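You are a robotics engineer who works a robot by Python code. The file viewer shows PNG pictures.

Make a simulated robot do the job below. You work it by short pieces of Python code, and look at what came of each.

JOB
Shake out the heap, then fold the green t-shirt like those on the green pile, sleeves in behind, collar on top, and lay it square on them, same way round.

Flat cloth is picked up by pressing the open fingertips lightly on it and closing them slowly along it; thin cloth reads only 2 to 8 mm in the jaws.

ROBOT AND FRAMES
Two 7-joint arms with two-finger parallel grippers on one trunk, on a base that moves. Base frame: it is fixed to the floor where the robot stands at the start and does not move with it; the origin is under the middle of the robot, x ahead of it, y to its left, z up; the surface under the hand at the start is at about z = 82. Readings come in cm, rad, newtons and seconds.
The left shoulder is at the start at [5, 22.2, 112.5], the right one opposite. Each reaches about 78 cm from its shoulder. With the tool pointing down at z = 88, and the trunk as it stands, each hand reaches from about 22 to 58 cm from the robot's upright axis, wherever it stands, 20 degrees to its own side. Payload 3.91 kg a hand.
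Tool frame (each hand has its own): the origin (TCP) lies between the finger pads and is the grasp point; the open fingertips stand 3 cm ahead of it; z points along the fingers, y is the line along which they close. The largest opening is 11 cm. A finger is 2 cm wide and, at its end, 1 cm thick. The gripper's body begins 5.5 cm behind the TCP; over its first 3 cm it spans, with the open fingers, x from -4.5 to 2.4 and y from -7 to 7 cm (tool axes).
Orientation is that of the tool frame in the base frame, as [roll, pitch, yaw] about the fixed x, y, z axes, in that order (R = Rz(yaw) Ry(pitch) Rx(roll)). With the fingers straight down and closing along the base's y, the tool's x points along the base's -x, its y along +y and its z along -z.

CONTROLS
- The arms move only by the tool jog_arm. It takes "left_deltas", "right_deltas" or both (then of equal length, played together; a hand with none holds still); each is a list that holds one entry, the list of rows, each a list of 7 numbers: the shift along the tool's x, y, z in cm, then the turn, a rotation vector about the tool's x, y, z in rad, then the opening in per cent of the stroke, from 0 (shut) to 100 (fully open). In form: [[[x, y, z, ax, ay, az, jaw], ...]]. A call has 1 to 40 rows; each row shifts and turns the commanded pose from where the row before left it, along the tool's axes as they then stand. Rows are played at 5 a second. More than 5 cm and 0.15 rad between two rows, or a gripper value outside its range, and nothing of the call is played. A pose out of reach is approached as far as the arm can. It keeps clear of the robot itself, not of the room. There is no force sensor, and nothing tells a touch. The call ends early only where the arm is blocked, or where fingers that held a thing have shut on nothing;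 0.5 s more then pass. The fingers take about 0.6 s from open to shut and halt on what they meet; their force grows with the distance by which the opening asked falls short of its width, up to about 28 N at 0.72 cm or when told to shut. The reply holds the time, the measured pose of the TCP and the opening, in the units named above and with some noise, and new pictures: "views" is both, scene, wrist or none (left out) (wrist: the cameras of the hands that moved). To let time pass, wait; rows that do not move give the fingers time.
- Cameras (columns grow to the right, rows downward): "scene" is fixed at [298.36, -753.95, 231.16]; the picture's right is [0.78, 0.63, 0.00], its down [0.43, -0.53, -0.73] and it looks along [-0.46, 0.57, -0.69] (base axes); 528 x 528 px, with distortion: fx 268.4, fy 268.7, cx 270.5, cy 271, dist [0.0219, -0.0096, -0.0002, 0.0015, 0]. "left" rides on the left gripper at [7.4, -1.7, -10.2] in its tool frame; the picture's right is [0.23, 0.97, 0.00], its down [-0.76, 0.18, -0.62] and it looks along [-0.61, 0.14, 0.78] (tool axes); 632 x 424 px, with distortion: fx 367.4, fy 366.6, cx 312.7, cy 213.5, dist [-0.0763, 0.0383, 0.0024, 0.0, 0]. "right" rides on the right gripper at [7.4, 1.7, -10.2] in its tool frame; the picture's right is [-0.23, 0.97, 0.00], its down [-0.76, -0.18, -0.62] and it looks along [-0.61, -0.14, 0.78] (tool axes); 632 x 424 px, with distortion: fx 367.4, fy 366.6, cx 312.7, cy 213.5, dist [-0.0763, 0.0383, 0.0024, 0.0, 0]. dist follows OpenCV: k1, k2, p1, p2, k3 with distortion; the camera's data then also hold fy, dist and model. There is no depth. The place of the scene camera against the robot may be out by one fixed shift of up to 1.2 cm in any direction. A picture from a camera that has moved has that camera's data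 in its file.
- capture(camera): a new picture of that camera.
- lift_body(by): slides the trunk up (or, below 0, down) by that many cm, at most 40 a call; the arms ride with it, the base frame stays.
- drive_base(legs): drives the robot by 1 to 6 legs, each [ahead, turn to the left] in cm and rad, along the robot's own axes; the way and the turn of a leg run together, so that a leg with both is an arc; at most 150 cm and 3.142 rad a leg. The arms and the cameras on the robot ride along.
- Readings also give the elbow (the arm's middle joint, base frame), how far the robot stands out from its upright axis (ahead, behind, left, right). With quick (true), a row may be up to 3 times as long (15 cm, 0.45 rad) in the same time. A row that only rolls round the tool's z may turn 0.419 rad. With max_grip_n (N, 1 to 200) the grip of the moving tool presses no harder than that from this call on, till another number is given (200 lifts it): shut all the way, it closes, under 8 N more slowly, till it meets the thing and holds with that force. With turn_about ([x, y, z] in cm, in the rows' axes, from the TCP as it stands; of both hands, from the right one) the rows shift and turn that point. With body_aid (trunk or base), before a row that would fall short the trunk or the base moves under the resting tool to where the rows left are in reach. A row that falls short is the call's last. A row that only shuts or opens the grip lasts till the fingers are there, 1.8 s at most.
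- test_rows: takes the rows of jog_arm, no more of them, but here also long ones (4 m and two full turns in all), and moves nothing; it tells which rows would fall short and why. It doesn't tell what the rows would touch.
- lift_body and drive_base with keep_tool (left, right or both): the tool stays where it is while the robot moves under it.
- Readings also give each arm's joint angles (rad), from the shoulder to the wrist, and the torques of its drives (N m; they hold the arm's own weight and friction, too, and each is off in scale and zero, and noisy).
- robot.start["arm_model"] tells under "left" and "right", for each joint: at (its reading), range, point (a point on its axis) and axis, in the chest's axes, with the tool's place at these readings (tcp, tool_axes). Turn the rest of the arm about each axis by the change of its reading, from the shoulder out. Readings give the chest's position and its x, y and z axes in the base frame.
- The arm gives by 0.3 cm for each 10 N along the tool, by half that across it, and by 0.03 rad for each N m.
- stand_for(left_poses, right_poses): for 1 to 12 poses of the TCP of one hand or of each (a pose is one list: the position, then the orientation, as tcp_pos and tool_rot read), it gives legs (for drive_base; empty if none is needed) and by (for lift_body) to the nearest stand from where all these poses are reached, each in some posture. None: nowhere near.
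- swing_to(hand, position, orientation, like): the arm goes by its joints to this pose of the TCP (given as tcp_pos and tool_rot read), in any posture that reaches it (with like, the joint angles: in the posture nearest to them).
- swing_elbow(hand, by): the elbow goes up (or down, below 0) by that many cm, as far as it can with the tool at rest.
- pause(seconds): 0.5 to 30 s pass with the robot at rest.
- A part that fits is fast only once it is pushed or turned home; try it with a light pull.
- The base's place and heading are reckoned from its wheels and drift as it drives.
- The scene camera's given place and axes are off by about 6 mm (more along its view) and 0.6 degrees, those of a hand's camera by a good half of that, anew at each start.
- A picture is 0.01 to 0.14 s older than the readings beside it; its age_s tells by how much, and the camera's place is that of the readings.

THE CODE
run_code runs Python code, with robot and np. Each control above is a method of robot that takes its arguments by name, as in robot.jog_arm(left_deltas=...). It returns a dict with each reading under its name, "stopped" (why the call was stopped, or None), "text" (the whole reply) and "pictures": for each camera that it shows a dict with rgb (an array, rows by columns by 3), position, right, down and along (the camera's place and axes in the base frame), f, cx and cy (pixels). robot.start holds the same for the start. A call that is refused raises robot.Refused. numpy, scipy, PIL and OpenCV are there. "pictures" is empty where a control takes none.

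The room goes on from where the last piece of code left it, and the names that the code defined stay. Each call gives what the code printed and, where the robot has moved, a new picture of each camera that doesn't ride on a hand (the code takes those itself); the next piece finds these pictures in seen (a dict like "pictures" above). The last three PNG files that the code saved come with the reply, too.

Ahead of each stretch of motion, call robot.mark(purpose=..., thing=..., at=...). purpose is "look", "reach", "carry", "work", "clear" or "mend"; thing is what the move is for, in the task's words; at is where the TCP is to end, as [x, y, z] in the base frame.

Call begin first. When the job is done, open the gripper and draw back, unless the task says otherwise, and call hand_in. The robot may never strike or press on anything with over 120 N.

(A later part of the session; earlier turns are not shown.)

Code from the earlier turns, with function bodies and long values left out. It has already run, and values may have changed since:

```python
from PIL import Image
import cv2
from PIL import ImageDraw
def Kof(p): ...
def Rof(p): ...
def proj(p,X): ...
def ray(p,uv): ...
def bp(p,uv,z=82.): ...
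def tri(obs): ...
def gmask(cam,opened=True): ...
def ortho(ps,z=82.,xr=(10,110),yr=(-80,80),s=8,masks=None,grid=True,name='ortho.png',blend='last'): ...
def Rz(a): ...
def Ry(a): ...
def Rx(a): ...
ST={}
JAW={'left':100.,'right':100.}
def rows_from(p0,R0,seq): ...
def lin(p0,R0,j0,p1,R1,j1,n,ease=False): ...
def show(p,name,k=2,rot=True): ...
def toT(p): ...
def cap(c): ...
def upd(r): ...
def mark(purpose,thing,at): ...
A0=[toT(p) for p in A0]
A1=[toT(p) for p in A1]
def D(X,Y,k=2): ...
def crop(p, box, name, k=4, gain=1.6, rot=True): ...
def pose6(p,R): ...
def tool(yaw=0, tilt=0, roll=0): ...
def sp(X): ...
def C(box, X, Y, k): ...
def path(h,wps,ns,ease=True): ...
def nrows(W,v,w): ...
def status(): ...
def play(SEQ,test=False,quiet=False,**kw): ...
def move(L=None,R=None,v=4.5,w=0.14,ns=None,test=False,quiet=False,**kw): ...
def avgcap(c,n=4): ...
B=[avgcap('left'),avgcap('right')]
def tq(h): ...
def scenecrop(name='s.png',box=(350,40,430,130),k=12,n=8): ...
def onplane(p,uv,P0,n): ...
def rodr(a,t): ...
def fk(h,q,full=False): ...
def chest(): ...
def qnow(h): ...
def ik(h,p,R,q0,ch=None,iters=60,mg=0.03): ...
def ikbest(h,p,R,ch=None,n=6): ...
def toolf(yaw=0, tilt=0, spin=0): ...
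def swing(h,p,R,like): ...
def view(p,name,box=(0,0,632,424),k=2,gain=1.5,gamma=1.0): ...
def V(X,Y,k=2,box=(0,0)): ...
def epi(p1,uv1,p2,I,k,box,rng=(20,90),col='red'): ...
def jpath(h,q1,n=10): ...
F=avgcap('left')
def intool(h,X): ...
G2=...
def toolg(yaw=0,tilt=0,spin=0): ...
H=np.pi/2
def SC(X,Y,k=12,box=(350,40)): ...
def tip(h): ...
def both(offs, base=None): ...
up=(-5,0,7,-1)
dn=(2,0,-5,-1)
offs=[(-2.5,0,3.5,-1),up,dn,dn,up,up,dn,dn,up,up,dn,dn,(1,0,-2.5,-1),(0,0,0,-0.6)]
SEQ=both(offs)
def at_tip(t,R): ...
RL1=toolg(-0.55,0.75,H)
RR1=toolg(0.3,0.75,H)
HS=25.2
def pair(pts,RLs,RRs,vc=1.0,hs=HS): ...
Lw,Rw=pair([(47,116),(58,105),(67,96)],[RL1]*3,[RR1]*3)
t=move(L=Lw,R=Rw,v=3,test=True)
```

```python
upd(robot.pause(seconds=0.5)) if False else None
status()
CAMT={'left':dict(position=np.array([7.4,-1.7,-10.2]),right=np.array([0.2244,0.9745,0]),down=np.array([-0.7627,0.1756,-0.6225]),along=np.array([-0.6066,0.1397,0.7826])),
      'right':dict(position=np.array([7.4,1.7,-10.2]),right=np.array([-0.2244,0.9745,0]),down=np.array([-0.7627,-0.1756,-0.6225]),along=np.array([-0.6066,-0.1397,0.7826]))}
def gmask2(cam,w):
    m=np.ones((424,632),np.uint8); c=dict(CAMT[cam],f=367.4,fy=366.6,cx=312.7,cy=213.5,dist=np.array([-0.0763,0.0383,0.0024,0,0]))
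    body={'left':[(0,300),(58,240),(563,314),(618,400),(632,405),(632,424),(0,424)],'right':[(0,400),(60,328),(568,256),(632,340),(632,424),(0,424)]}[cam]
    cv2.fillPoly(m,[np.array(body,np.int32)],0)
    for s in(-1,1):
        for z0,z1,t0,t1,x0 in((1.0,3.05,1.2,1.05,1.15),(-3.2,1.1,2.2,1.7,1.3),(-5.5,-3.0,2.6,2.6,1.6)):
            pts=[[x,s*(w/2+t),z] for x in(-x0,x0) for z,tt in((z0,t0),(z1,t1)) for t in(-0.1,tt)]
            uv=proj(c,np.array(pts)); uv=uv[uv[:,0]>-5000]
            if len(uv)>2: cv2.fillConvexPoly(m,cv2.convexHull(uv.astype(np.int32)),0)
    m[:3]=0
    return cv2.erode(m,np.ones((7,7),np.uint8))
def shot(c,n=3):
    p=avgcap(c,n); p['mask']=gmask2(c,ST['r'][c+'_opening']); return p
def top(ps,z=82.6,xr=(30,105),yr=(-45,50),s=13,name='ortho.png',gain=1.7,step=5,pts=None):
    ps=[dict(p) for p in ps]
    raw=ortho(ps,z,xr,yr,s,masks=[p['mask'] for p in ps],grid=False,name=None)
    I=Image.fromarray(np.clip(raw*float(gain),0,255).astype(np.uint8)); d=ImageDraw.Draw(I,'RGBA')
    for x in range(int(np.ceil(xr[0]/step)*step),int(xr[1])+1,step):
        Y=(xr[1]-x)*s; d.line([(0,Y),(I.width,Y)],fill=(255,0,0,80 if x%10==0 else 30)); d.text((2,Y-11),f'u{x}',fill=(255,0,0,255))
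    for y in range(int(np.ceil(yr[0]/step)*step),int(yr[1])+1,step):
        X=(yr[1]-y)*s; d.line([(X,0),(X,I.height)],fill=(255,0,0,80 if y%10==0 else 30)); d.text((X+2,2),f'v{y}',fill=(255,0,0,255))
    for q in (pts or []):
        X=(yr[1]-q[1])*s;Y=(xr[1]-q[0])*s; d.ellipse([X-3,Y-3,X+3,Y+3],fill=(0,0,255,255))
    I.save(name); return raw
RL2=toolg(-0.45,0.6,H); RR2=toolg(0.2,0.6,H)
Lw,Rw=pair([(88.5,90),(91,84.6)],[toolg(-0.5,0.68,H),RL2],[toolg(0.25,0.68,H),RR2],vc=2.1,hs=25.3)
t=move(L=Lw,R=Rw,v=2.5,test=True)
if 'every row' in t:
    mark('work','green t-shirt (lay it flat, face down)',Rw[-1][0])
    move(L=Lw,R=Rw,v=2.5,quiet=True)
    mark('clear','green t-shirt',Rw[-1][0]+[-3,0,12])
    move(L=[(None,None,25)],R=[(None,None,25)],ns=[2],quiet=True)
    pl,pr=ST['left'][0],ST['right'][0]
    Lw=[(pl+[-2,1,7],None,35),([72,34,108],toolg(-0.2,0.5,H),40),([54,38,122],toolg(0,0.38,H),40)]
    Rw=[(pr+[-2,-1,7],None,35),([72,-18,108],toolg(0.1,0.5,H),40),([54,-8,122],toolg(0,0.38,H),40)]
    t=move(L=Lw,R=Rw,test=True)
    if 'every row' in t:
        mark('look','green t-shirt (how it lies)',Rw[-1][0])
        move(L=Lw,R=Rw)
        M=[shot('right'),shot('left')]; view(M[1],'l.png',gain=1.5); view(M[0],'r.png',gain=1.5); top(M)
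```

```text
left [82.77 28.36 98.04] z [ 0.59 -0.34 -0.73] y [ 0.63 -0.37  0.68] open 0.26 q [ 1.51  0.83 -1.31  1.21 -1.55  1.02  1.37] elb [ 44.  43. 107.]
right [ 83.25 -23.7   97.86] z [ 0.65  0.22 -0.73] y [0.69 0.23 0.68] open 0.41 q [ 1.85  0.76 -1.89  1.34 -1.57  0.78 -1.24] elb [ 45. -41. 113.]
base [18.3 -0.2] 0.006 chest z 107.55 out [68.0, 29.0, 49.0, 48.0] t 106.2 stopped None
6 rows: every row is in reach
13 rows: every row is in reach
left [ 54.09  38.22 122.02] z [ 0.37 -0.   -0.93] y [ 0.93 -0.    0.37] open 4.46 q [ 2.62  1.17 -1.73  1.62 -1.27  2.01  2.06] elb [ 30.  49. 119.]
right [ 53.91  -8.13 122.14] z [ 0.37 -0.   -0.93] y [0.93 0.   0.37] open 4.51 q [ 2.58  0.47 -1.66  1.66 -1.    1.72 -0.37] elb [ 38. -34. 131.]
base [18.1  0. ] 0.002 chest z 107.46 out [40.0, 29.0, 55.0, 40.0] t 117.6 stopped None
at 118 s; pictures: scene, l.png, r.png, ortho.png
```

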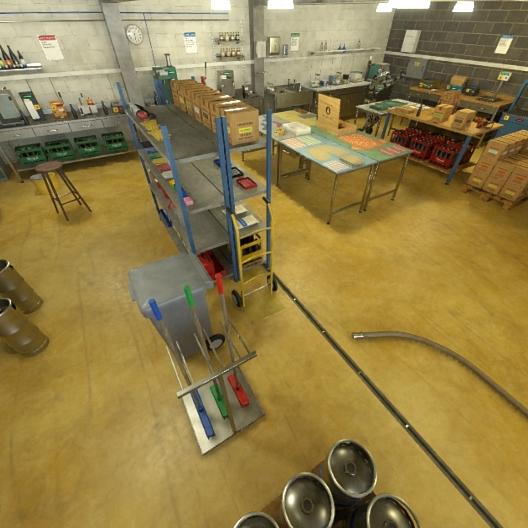

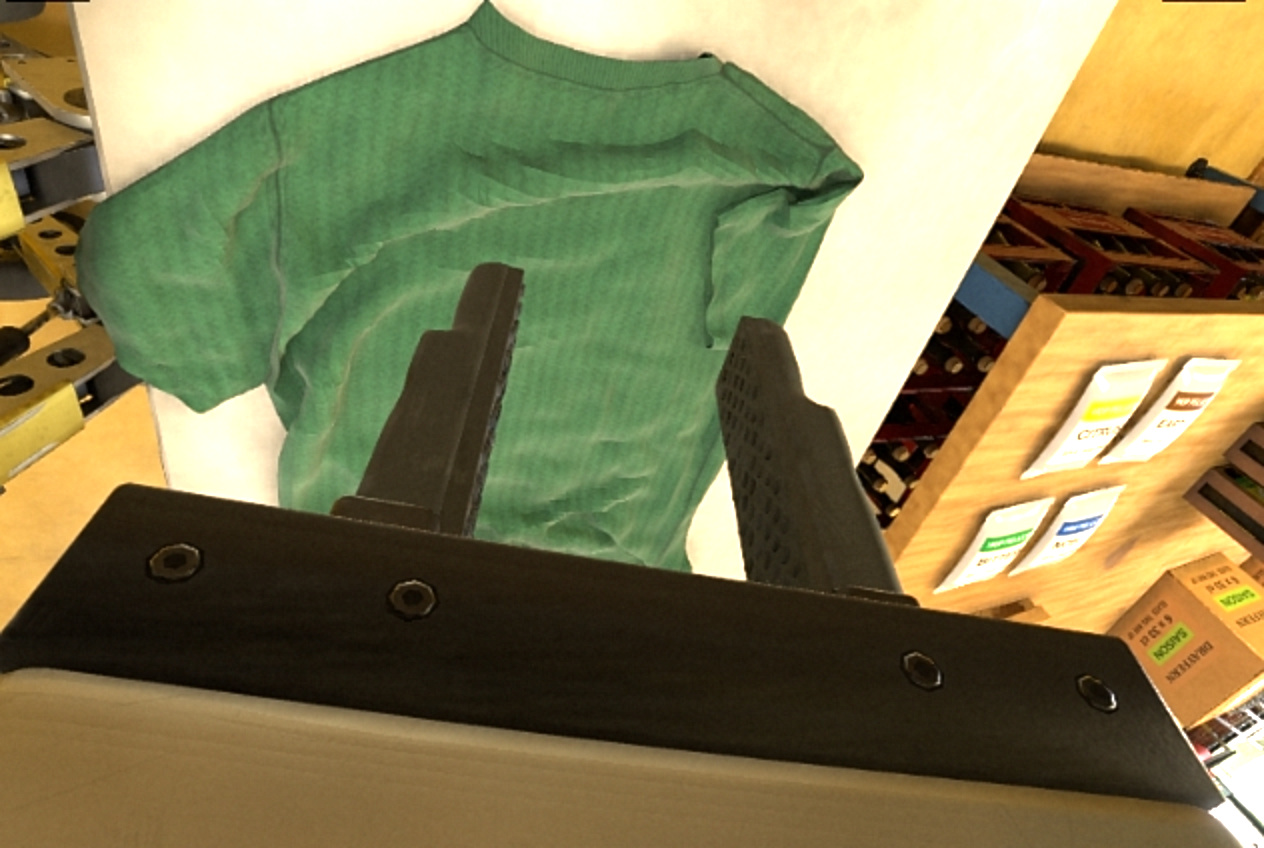

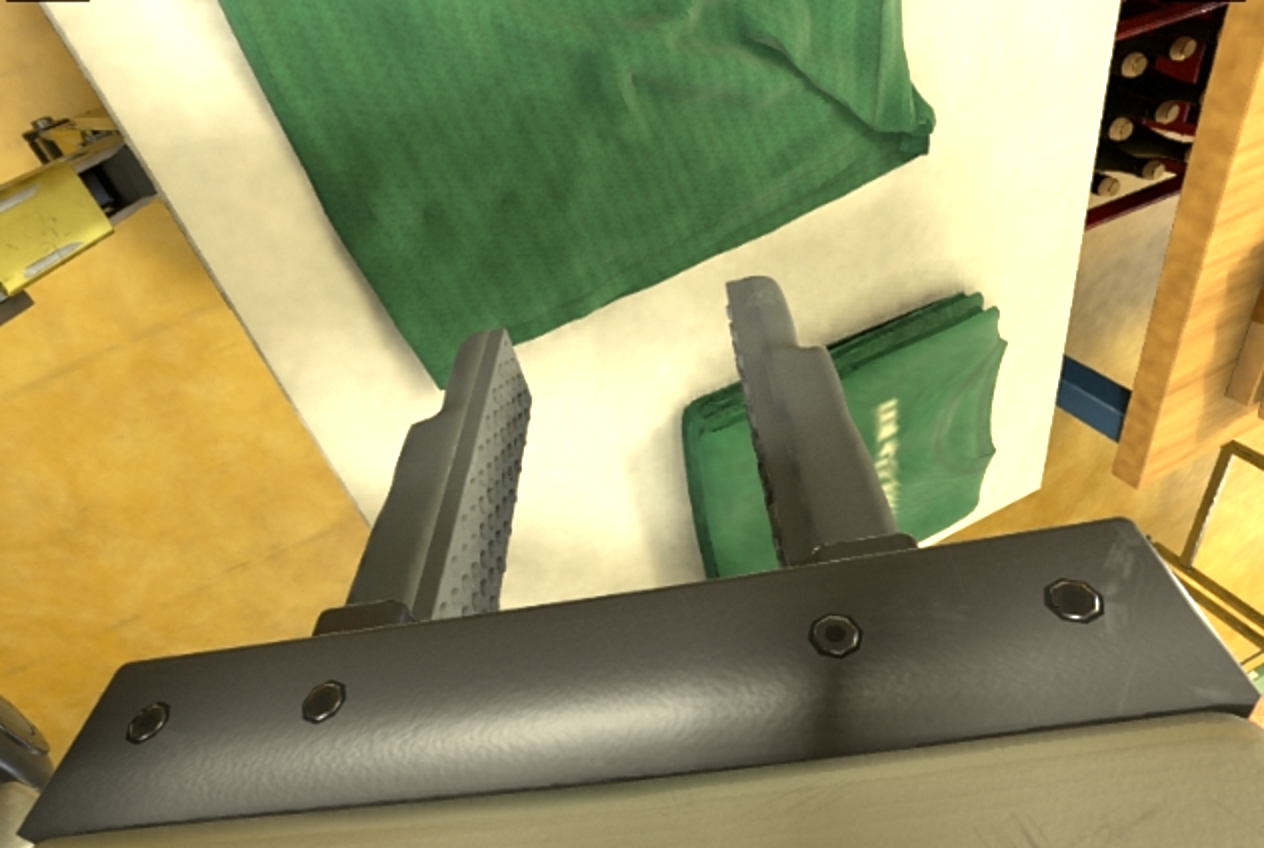

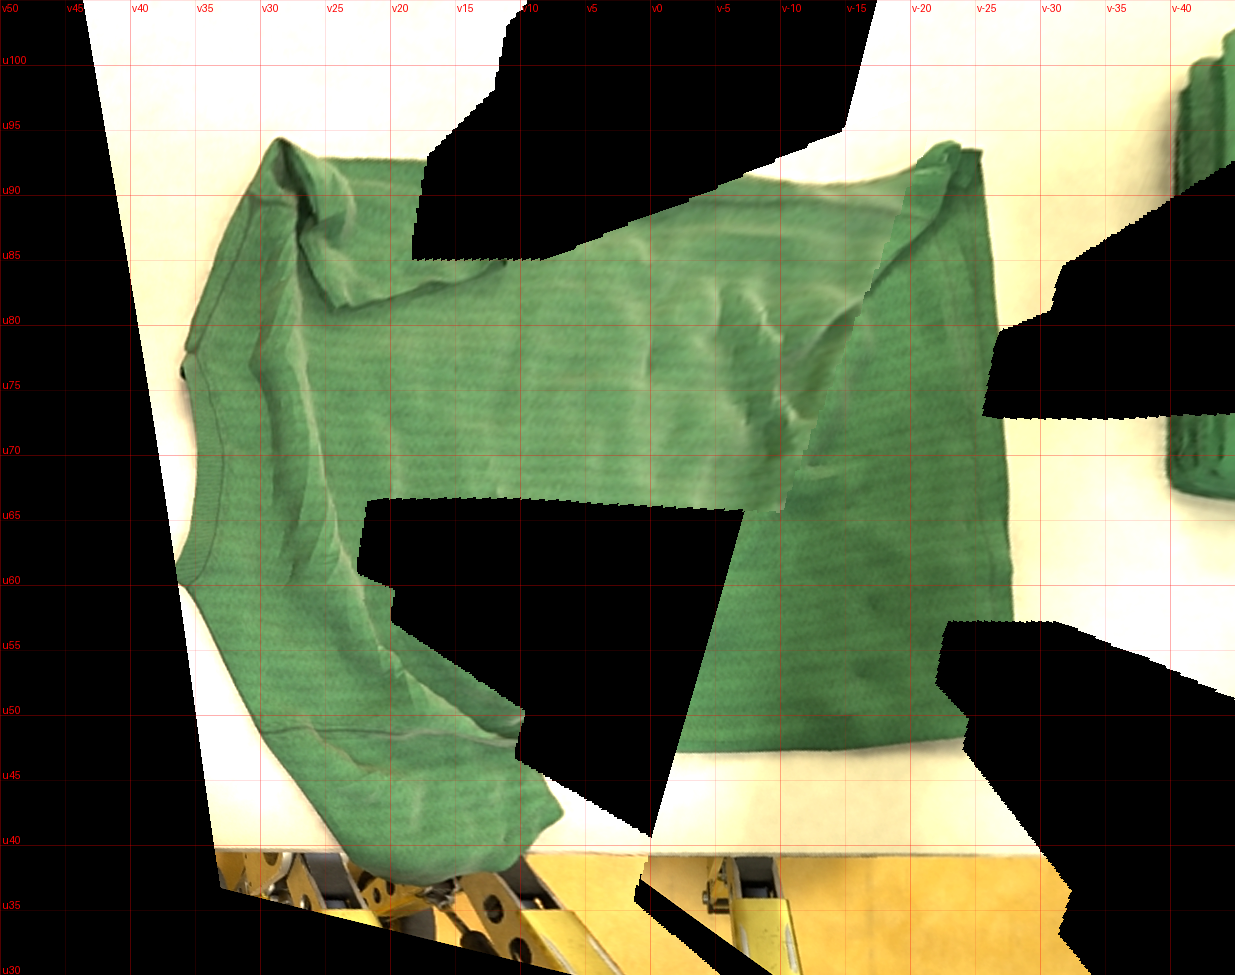

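```python
# earlier pictures of the pile taken from one base stand
obs=[(A1[1],D(773,363)),(B[1],None)]
print(tri([(A1[1],D(773,363)),(G2[0],V(852,343))]))
print(tri([(A1[1],D(773,363)),(F,V(1001,362))]))
for z in (88,89,90): print(z,bp(A1[1],D(773,363),z).round(1),bp(G2[0],V(852,343),z).round(1))
# pile corners seen now
for nm,(X,Y) in dict(nearL_bot=(683,410),farL_bot=(975,293),farL_top=(997,308),collarL=(1006,343),collarR=(995,452),farR=(978,508)).items():
    print(nm,[bp(M[0],V(X,Y),z).round(1)[:2] for z in (82.5,87,88,89)])
A1[1]['mask']=gmask('right'); A0[1]['mask']=gmask('right')
top([A1[1]],z=88.5,xr=(58,108),yr=(-78,-30),s=18,name='a.png')
top([A0[1]],z=88.5,xr=(58,108),yr=(-78,-30),s=18,name='b.png')
view(M[0],'c.png',(330,130,530,300),6,2.0)
```

```text
(array([ 79.61317431, -53.19143697,  86.77957955]), [array([-0.4, -2.6]), array([ 1.3, -2.1])])
(array([ 79.03974627, -53.01632998,  87.3246026 ]), [array([-0.9, -2.9]), array([-0.7, -3.1])])
88 [ 79.3 -52.8  88. ] [ 77.9 -49.7  88. ]
89 [ 78.5 -52.3  89. ] [ 77.2 -47.5  89. ]
90 [ 77.6 -51.9  90. ] [ 76.4 -45.3  90. ]
nearL_bot [array([ 67.4, -40.3]), array([ 66. , -36.7]), array([ 65.7, -35.9]), array([ 65.4, -35.1])]
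farL_bot [array([ 99.6, -41.6]), array([ 95.3, -37.9]), array([ 94.3, -37.1]), array([ 93.3, -36.2])]
farL_top [array([102.6, -44.6]), array([ 98. , -40.6]), array([ 97. , -39.7]), array([ 95.9, -38.8])]
collarL [array([104.3, -49.6]), array([ 99.5, -45.2]), array([ 98.5, -44.2]), array([ 97.4, -43.2])]
collarR [array([104.4, -65.4]), array([ 99.6, -59.5]), array([ 98.6, -58.2]), array([ 97.5, -56.9])]
farR [array([102.6, -74. ]), array([ 98. , -67.3]), array([ 97. , -65.9]), array([ 96. , -64.4])]
at 118 s; pictures: a.png, b.png, c.png
```

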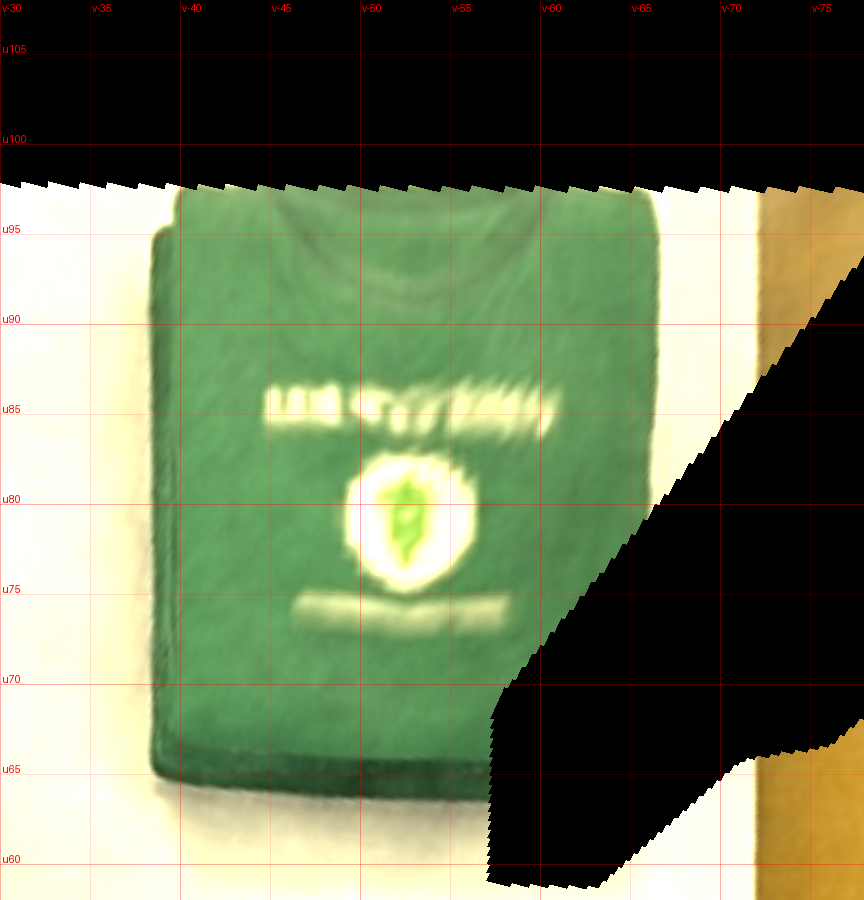

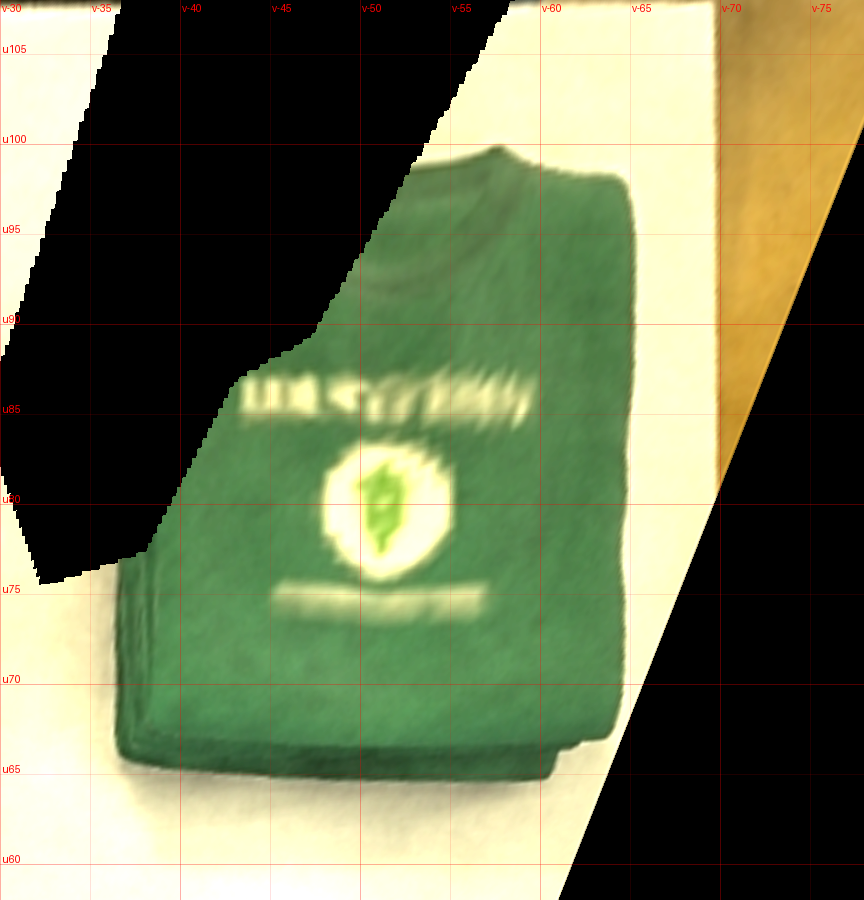

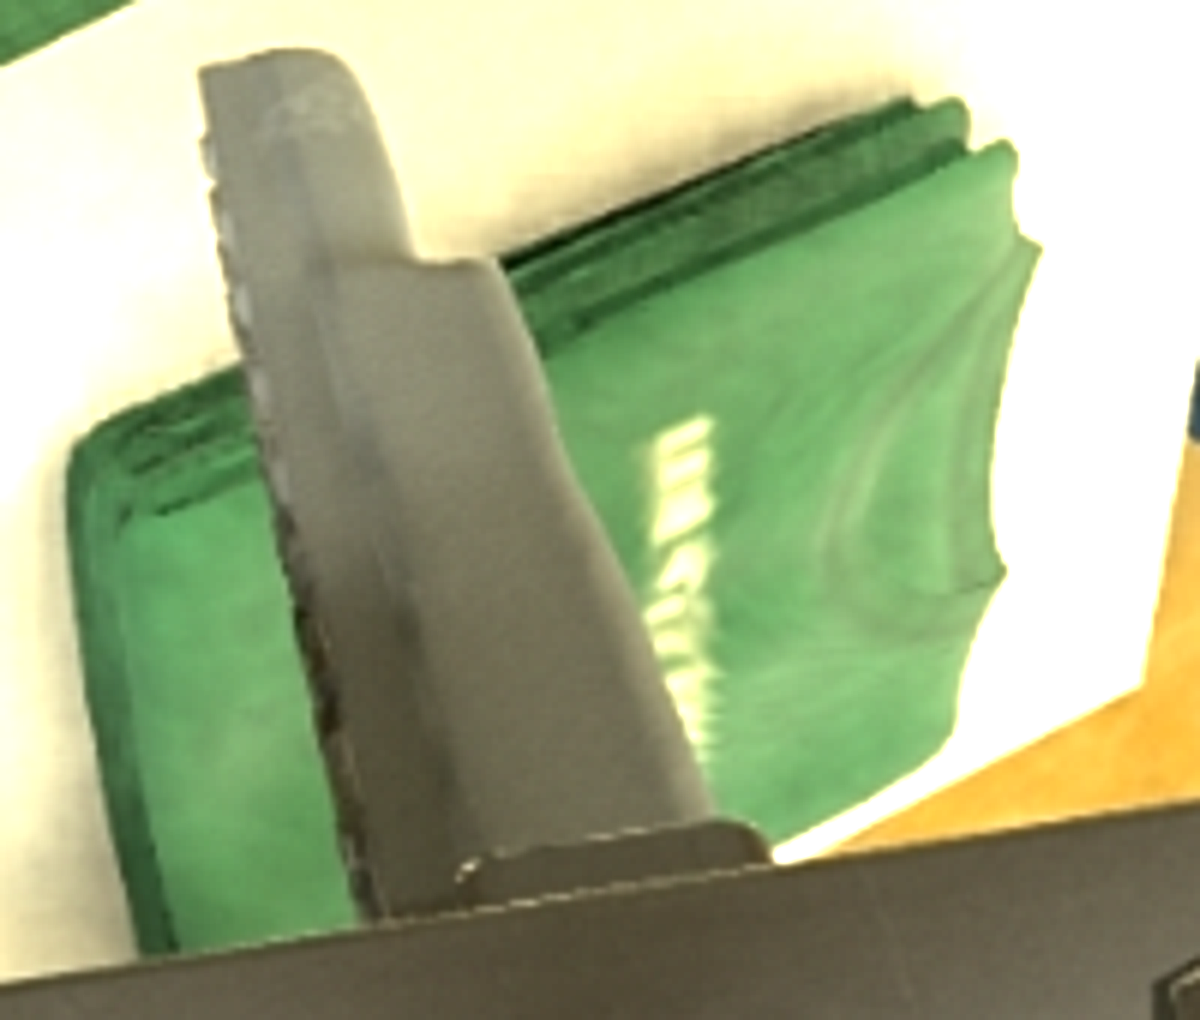

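```python
PI=np.pi
Lw=[([68,33,112],toolg(0,0.48,2.35),50),([86,27,98],toolg(0,0.55,PI),50)]
Rw=[([68,-16,112],toolg(0,0.48,2.35),50),([86,-22,98],toolg(0,0.55,PI),50)]
t=move(L=Lw,R=Rw,test=True)
if 'every row' in t:
    mark('reach','green t-shirt (far side: shoulder and hem corner)',[90,-24,85.2])
    move(L=[Lw[0]],R=[Rw[0]],quiet=True) if False else None
    move(L=Lw,R=Rw)
    N=[shot('left'),shot('right')]
    view(N[0],'l.png',gain=1.6); view(N[1],'r.png',gain=1.6); top(N,xr=(65,105),yr=(-40,45),s=15)
```

```text
12 rows: every row is in reach
left [86.09 27.1  97.99] z [ 0.52 -0.   -0.85] y [ 0. -1.  0.] open 5.46 q [ 1.81  0.55 -1.84  0.96 -1.55  1.07  0.44] elb [ 49.  36. 113.]
right [ 86.04 -21.96  97.89] z [ 0.52  0.   -0.85] y [ 0. -1. -0.] open 5.51 q [ 1.91  0.44 -2.05  0.99 -1.41  1.    0.55] elb [ 50. -33. 116.]
base [18.1  0. ] 0.002 chest z 107.54 out [71.0, 29.0, 43.0, 40.0] t 120.7 stopped None
at 121 s; pictures: scene, l.png, r.png, ortho.png
```

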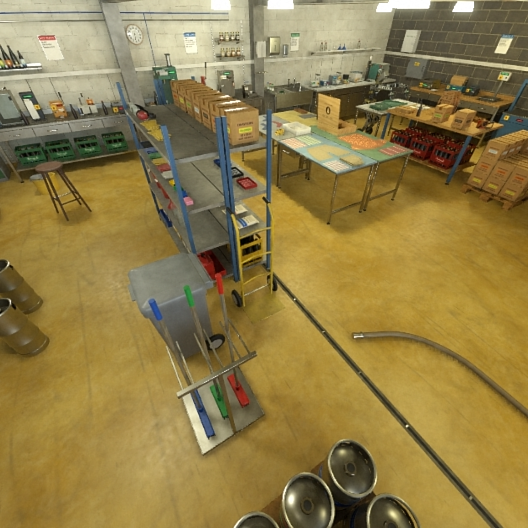

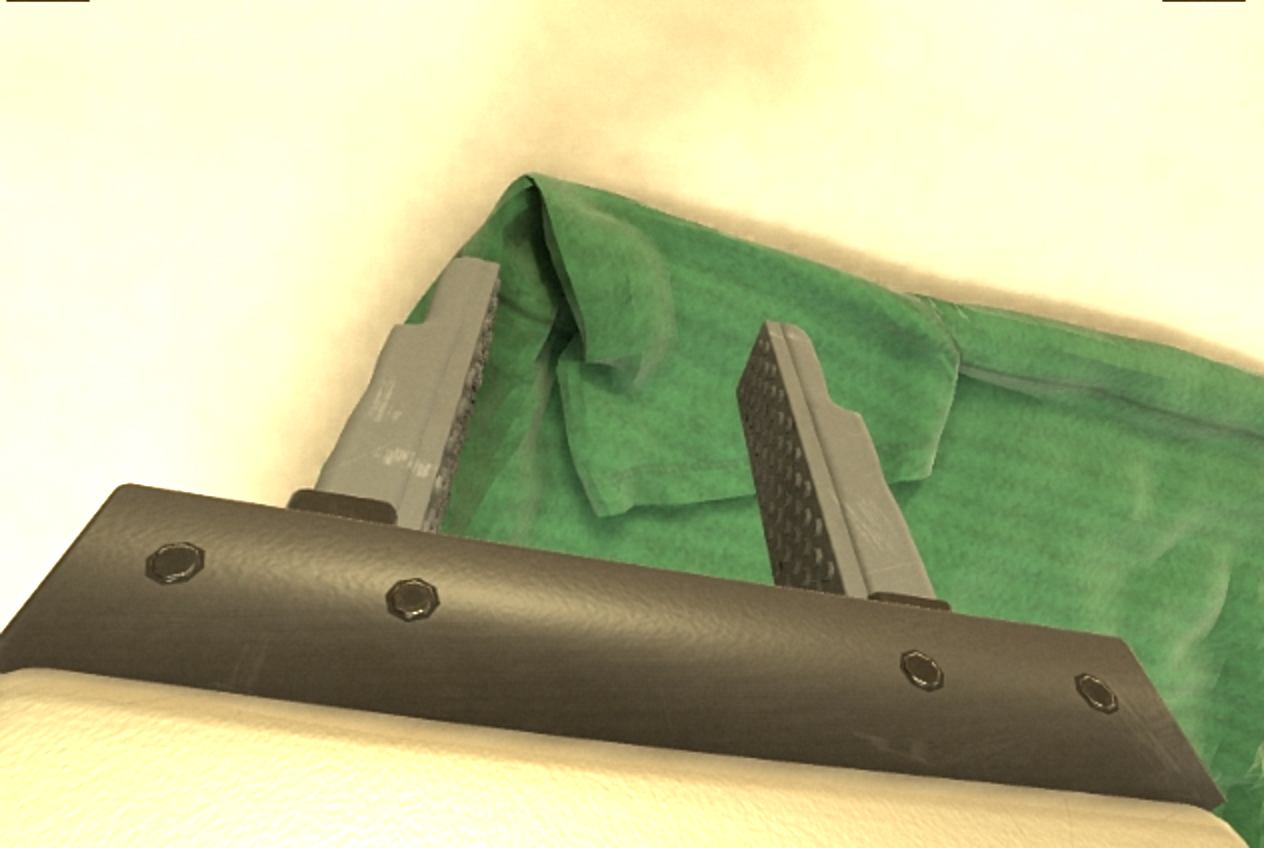

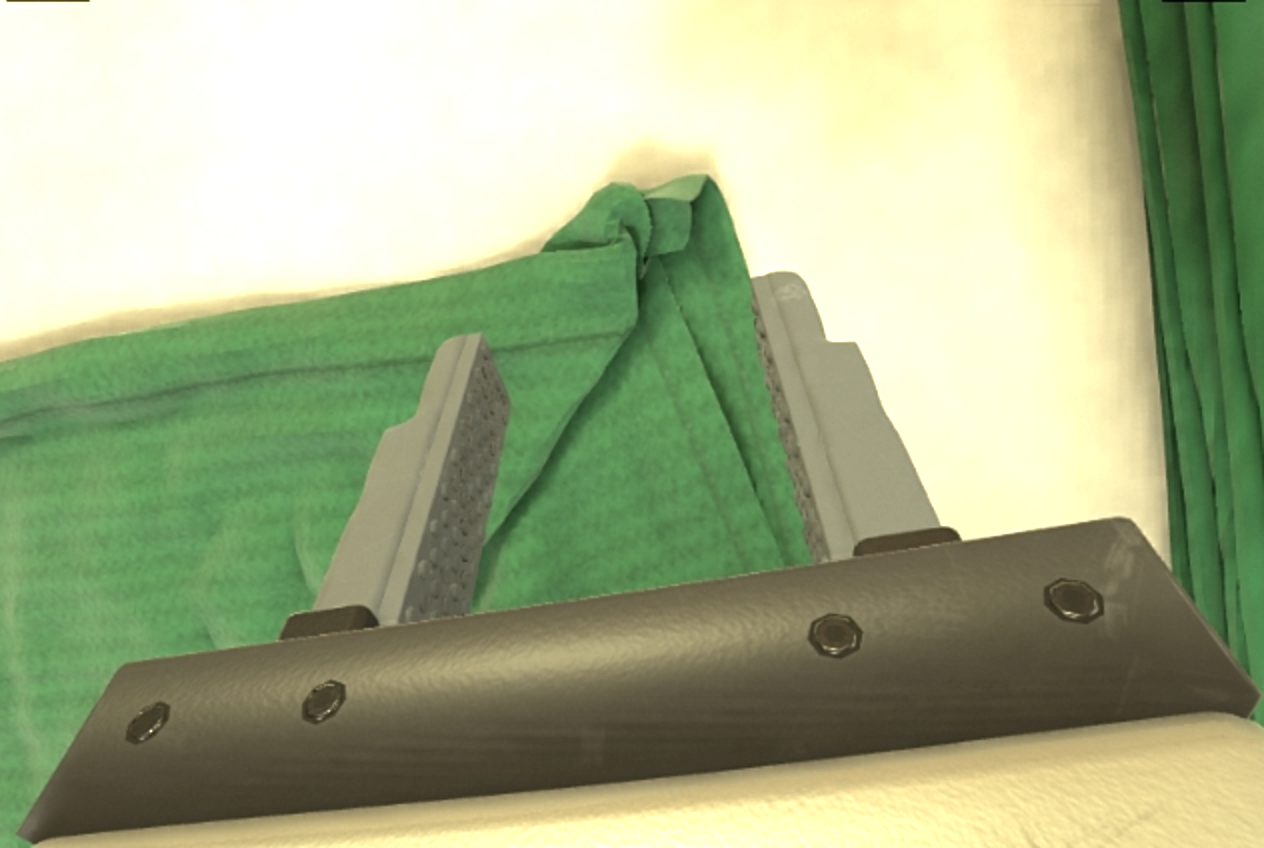

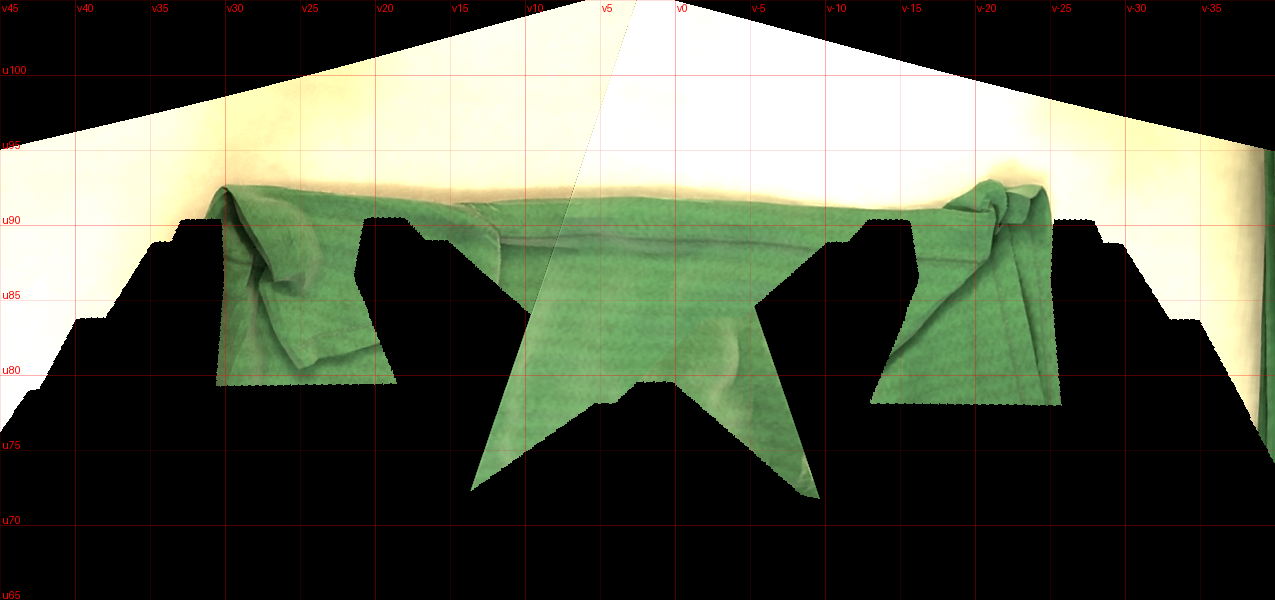

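```python
RF=toolg(0,0.6,PI)
def pc(w): return w/11*100
def contact_tcp(c,R):
    # TCP for which the lowest fingertip corner is at c
    x=R[:,0]*(-1 if R[2,0]>0 else 1)*(1.0 if abs(R[2,0])>0.05 else 0)
    return np.asarray(c,float)-R[:,2]*3-x
cl=contact_tcp([90.3,30.0,82.1],RF); cr=contact_tcp([90.4,-23.6,82.1],RF); print(cl,cr)
Lw=[(cl+[-0.8,0,4],RF,pc(4.6)),(cl,RF,pc(4.6))]; Rw=[(cr+[-0.8,0,4],RF,pc(4.4)),(cr,RF,pc(4.4))]
t=move(L=Lw,R=Rw,ns=[3,3],test=True)
if 'every row' in t:
    mark('reach','green t-shirt (far side: shoulder and hem corner)',cr)
    move(L=Lw,R=Rw,ns=[3,3]); print(tq('left'),tq('right'))
    N2=[cap('left'),cap('right')]
    I=Image.new('RGB',(1264,424)); I.paste(view(N2[0],None,k=1,gain=1.6),(0,0)); I.paste(view(N2[1],None,k=1,gain=1.6),(632,0)); I.save('a.png')
```

```text
[89.43140819 30.         85.14064932] [ 89.53140819 -23.6         85.14064932]
6 rows: every row is in reach
left [89.39 29.97 85.35] z [ 0.57 -0.   -0.82] y [ 0. -1.  0.] open 4.63 q [ 1.53  0.46 -1.81  0.67 -1.55  0.79  0.28] elb [ 50.  34. 106.]
right [ 89.55 -23.56  85.49] z [ 0.57  0.   -0.82] y [-0.   -1.   -0.01] open 4.41 q [ 1.62  0.36 -2.04  0.74 -1.47  0.74  0.48] elb [ 52. -31. 108.]
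base [18.1  0. ] 0.002 chest z 107.55 out [74.0, 29.0, 40.0, 38.0] t 122.5 stopped None
[14.97  0.37  4.51 -0.79 -0.11 -0.24 -0.03] [12.97 -0.53  2.61 -0.9   0.03 -0.18  0.11]
at 122 s; pictures: scene, a.png
```

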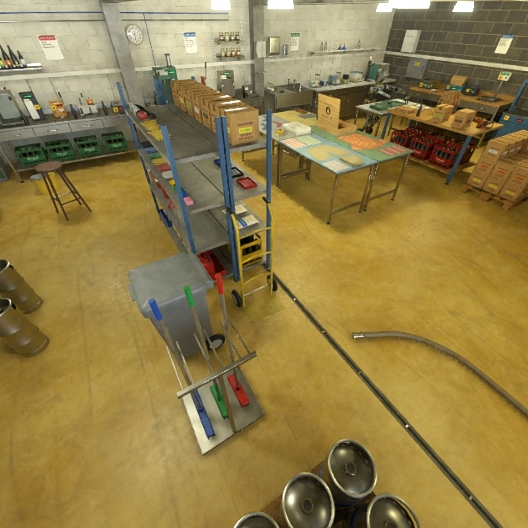

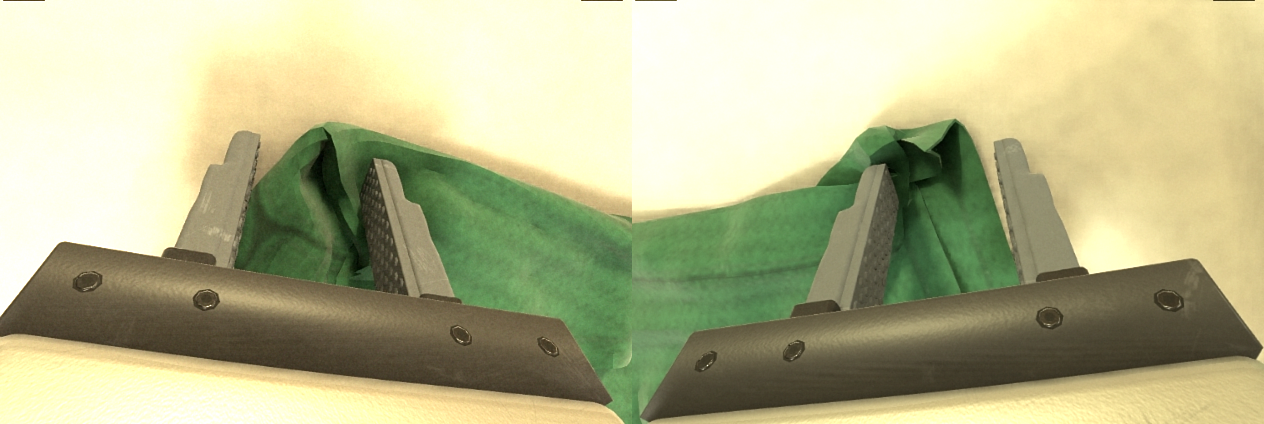

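```python
ST['left']=(cl.copy(),RF); ST['right']=(cr.copy(),RF)   # start from the commanded poses
Lw=[(cl+[0,-1.9,0.05],RF,0)]; Rw=[(cr+[0,1.8,0.05],RF,0)]
play({'left':lin(cl,RF,JAW['left'],Lw[0][0],RF,0,5),'right':lin(cr,RF,JAW['right'],Rw[0][0],RF,0,5)})
cl2,cr2=Lw[0][0],Rw[0][0]
ST['left']=(cl2.copy(),RF); ST['right']=(cr2.copy(),RF)
mark('work','green t-shirt (fold the far side in)',[76,-22,87])
move(L=[(cl2+[-1.2,0.3,3.5],RF,0)],R=[(cr2+[-1.2,-0.3,3.5],RF,0)],ns=[3])
print(cl2+[-1.2,0.3,3.5],cr2+[-1.2,-0.3,3.5])
def duo(name='a.png',gain=1.6):
    ps=[shot('left',2),shot('right',2)]
    I=Image.new('RGB',(1264,424)); I.paste(view(ps[0],None,k=1,gain=gain),(0,0)); I.paste(view(ps[1],None,k=1,gain=gain),(632,0)); I.save(name); return ps
N3=duo()
```

```text
left [89.42 28.07 85.41] z [ 0.57  0.   -0.82] y [ 0. -1.  0.] open 0.39 q [ 1.54  0.44 -1.82  0.7  -1.58  0.8   0.34] elb [ 51.  33. 106.]
right [ 89.63 -21.88  85.51] z [ 0.57  0.   -0.82] y [-0. -1. -0.] open 0.0 q [ 1.62  0.32 -2.05  0.74 -1.48  0.74  0.52] elb [ 52. -30. 108.]
base [18.1  0. ] 0.002 chest z 107.54 out [74.0, 29.0, 39.0, 37.0] t 123.9 stopped None
left [88.22 28.36 88.74] z [ 0.57  0.   -0.82] y [ 0. -1.  0.] open 0.39 q [ 1.62  0.52 -1.84  0.86 -1.61  0.85  0.42] elb [ 50.  35. 108.]
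right [ 88.41 -22.02  88.67] z [ 0.57  0.   -0.82] y [ 0. -1. -0.] open 0.0 q [ 1.72  0.39 -2.07  0.89 -1.52  0.79  0.6 ] elb [ 51. -32. 111.]
base [18.1  0. ] 0.002 chest z 107.54 out [73.0, 29.0, 42.0, 39.0] t 125.8 stopped None
[88.23140819 28.4        88.69064932] [ 88.33140819 -22.1         88.69064932]
at 126 s; pictures: scene, a.png
```

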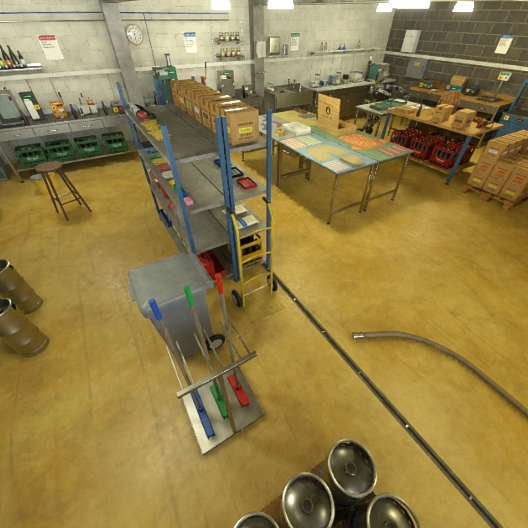

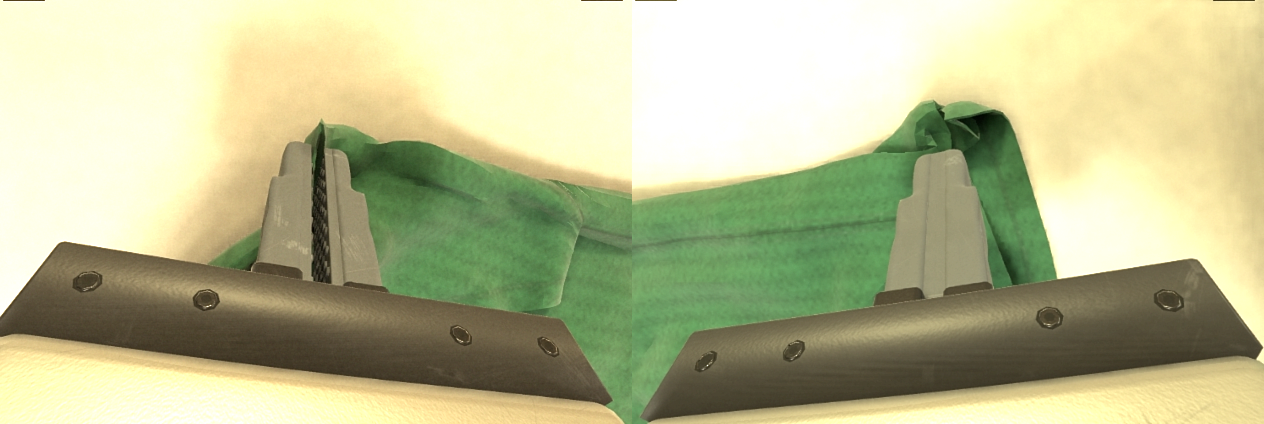

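```python
CMD={}
_play=play
def play(SEQ,test=False,quiet=False,**kw):
    r=_play(SEQ,test=test,quiet=quiet,**kw)
    if not test:
        for h in SEQ: CMD[h]=(SEQ[h][-1][0].copy(),SEQ[h][-1][1].copy())
        ME.update({h:ST[h] for h in('left','right')})
        for h in CMD:
            if np.linalg.norm(CMD[h][0]-ST[h][0])<0.8 and not r['stopped']: ST[h]=CMD[h]
    return r
ME={}
print([bp(N3[1],np.array(q,float),83).round(1) for q in [(243,150),(302,101),(345,102),(381,115),(400,200)]])
c=contact_tcp([91.7,-21.9,82.05],RF)
Rw=[(c+[-0.8,0,3.2],RF,pc(7.6)),(c,RF,pc(7.6))]
t=move(R=Rw,ns=[3,3],test=True)
if 'every row' in t:
    mark('mend','green t-shirt (far hem corner, missed pinch)',c)
    move(R=Rw,ns=[3,3]); print(tq('right'))
    view(cap('right'),'r.png',gain=1.6)
```

```text
[array([ 91.6, -18.3,  83. ]), array([ 93.3, -21.7,  83. ]), array([ 92.8, -23.7,  83. ]), array([ 91.8, -25.3,  83. ]), array([ 87.6, -25.5,  83. ])]
6 rows: every row is in reach
left [88.18 28.37 88.78] z [ 0.57  0.   -0.82] y [ 0. -1.  0.] open 0.39 q [ 1.62  0.52 -1.84  0.86 -1.61  0.85  0.42] elb [ 50.  35. 108.]
right [ 90.8  -21.89  85.38] z [ 0.57 -0.   -0.82] y [-0. -1.  0.] open 7.61 q [ 1.57  0.26 -2.    0.58 -1.44  0.77  0.4 ] elb [ 52. -28. 107.]
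base [18.1  0. ] 0.002 chest z 107.55 out [75.0, 29.0, 42.0, 35.0] t 127.3 stopped None
[13.82  0.38  2.52 -1.4  -0.07 -0.29  0.06]
at 127 s; pictures: scene, r.png
```

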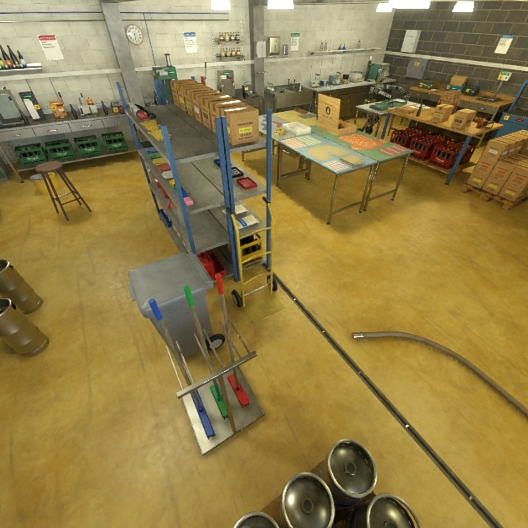

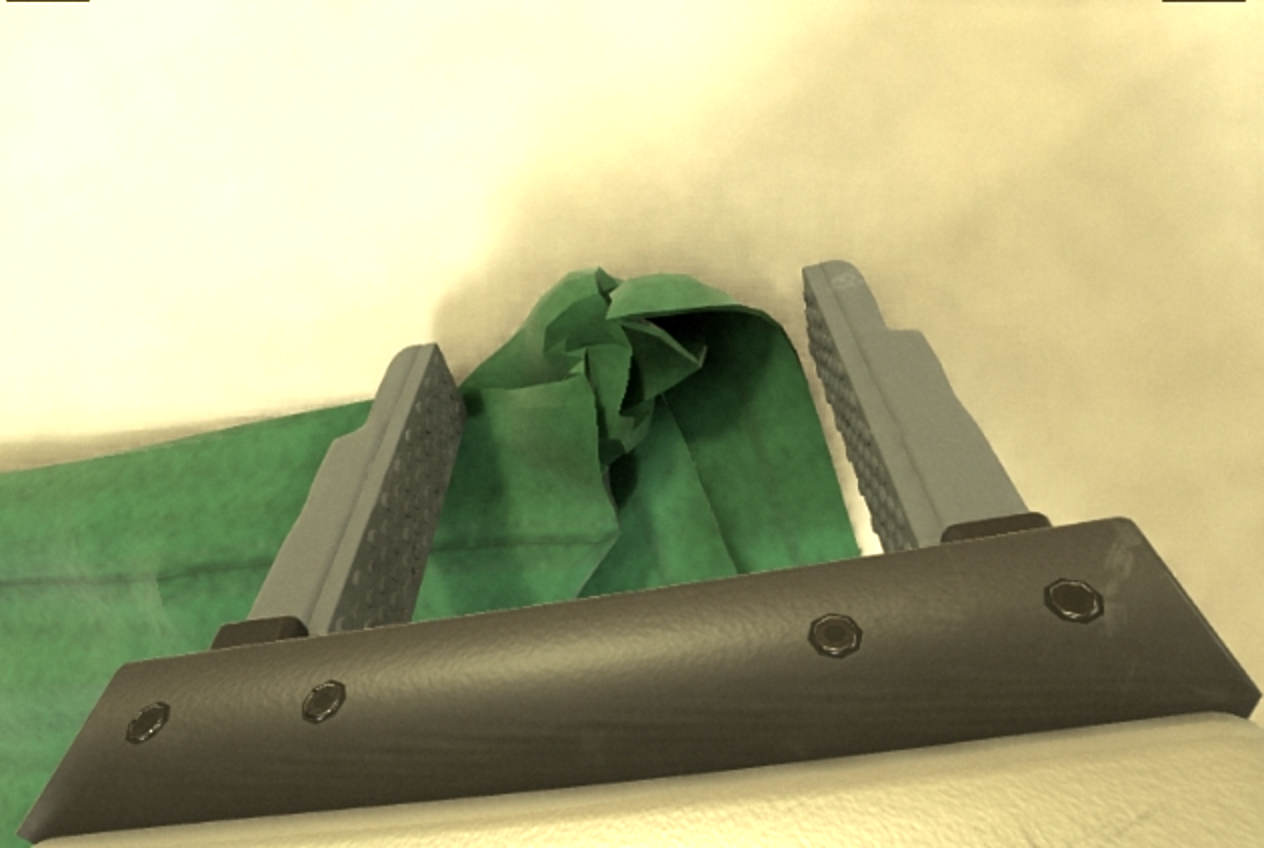

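```python
move(R=[(c+[0,0,0.1],RF,0)],ns=[6],quiet=True); print(ST['r']['right_opening'])
if ST['r']['right_opening']>0.12:
    mark('work','green t-shirt (fold the far side in)',[77,-22,87])
    move(R=[(c+[-1.2,-0.2,3.6],RF,0)],ns=[3])
N3=duo()
```

```text
0.7
left [88.23 28.36 88.78] z [ 0.57 -0.   -0.82] y [ 0. -1.  0.] open 0.39 q [ 1.62  0.52 -1.84  0.86 -1.61  0.86  0.42] elb [ 50.  35. 108.]
right [ 89.56 -22.06  88.63] z [ 0.56  0.   -0.83] y [-0. -1. -0.] open 0.69 q [ 1.68  0.34 -2.02  0.77 -1.48  0.81  0.51] elb [ 52. -31. 110.]
base [18.1  0. ] 0.002 chest z 107.54 out [74.0, 29.0, 42.0, 38.0] t 131.8 stopped None
at 132 s; pictures: scene, a.png
```

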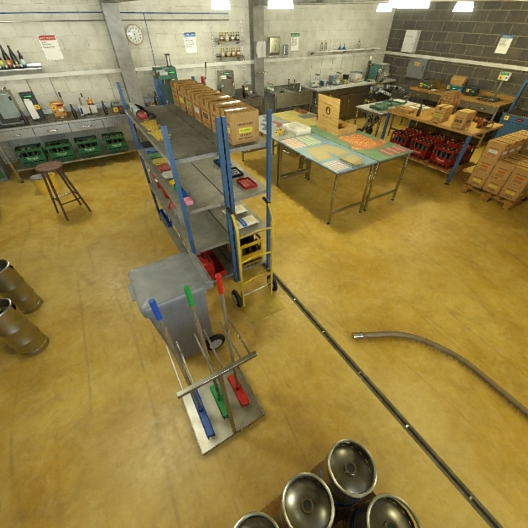

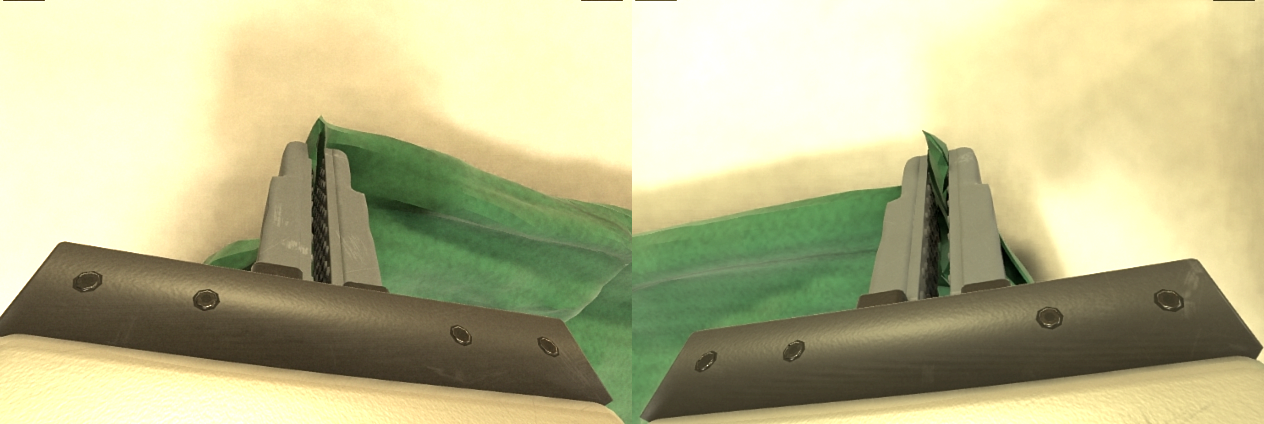

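```python
def wp(c,tilt,j=0,yaw=0,spin=PI):
    R=toolg(yaw,tilt,spin); return (contact_tcp(c,R),R,j)
Lw=[wp([87,28.6,88.6],0.68),wp([83.6,28.7,89.8],0.8),wp([80,28.7,88.4],0.92),wp([77.6,28.7,85.0],1.0)]
Rw=[wp([88.4,-22.3,88.6],0.68),wp([85,-22.4,89.8],0.8),wp([81.4,-22.4,88.4],0.92),wp([79,-22.4,85.0],1.0)]
t=move(L=Lw,R=Rw,ns=[2,2,2,3],test=True)
if 'every row' in t:
    move(L=Lw,R=Rw,ns=[2,2,2,3])
    N4=[shot('left'),shot('right')]
    view(N4[0],'l.png',gain=1.6); view(N4[1],'r.png',gain=1.6); top(N4,z=83,xr=(65,100),yr=(-40,45),s=15)
```

```text
9 rows: every row is in reach
left [75.62 28.68 87.46] z [ 0.84 -0.   -0.54] y [-0. -1. -0.] open 0.39 q [ 1.6   1.04 -1.94  1.85 -2.74  0.76  1.46] elb [ 39.  47. 107.]
right [ 77.01 -22.28  87.5 ] z [ 0.84  0.   -0.54] y [-0. -1. -0.] open 0.69 q [ 1.72  0.82 -2.09  1.82 -2.74  0.86  1.67] elb [ 45. -43. 110.]
base [18.1  0. ] 0.002 chest z 107.55 out [62.0, 29.0, 54.0, 50.0] t 134.3 stopped None
at 135 s; pictures: scene, l.png, r.png, ortho.png
```

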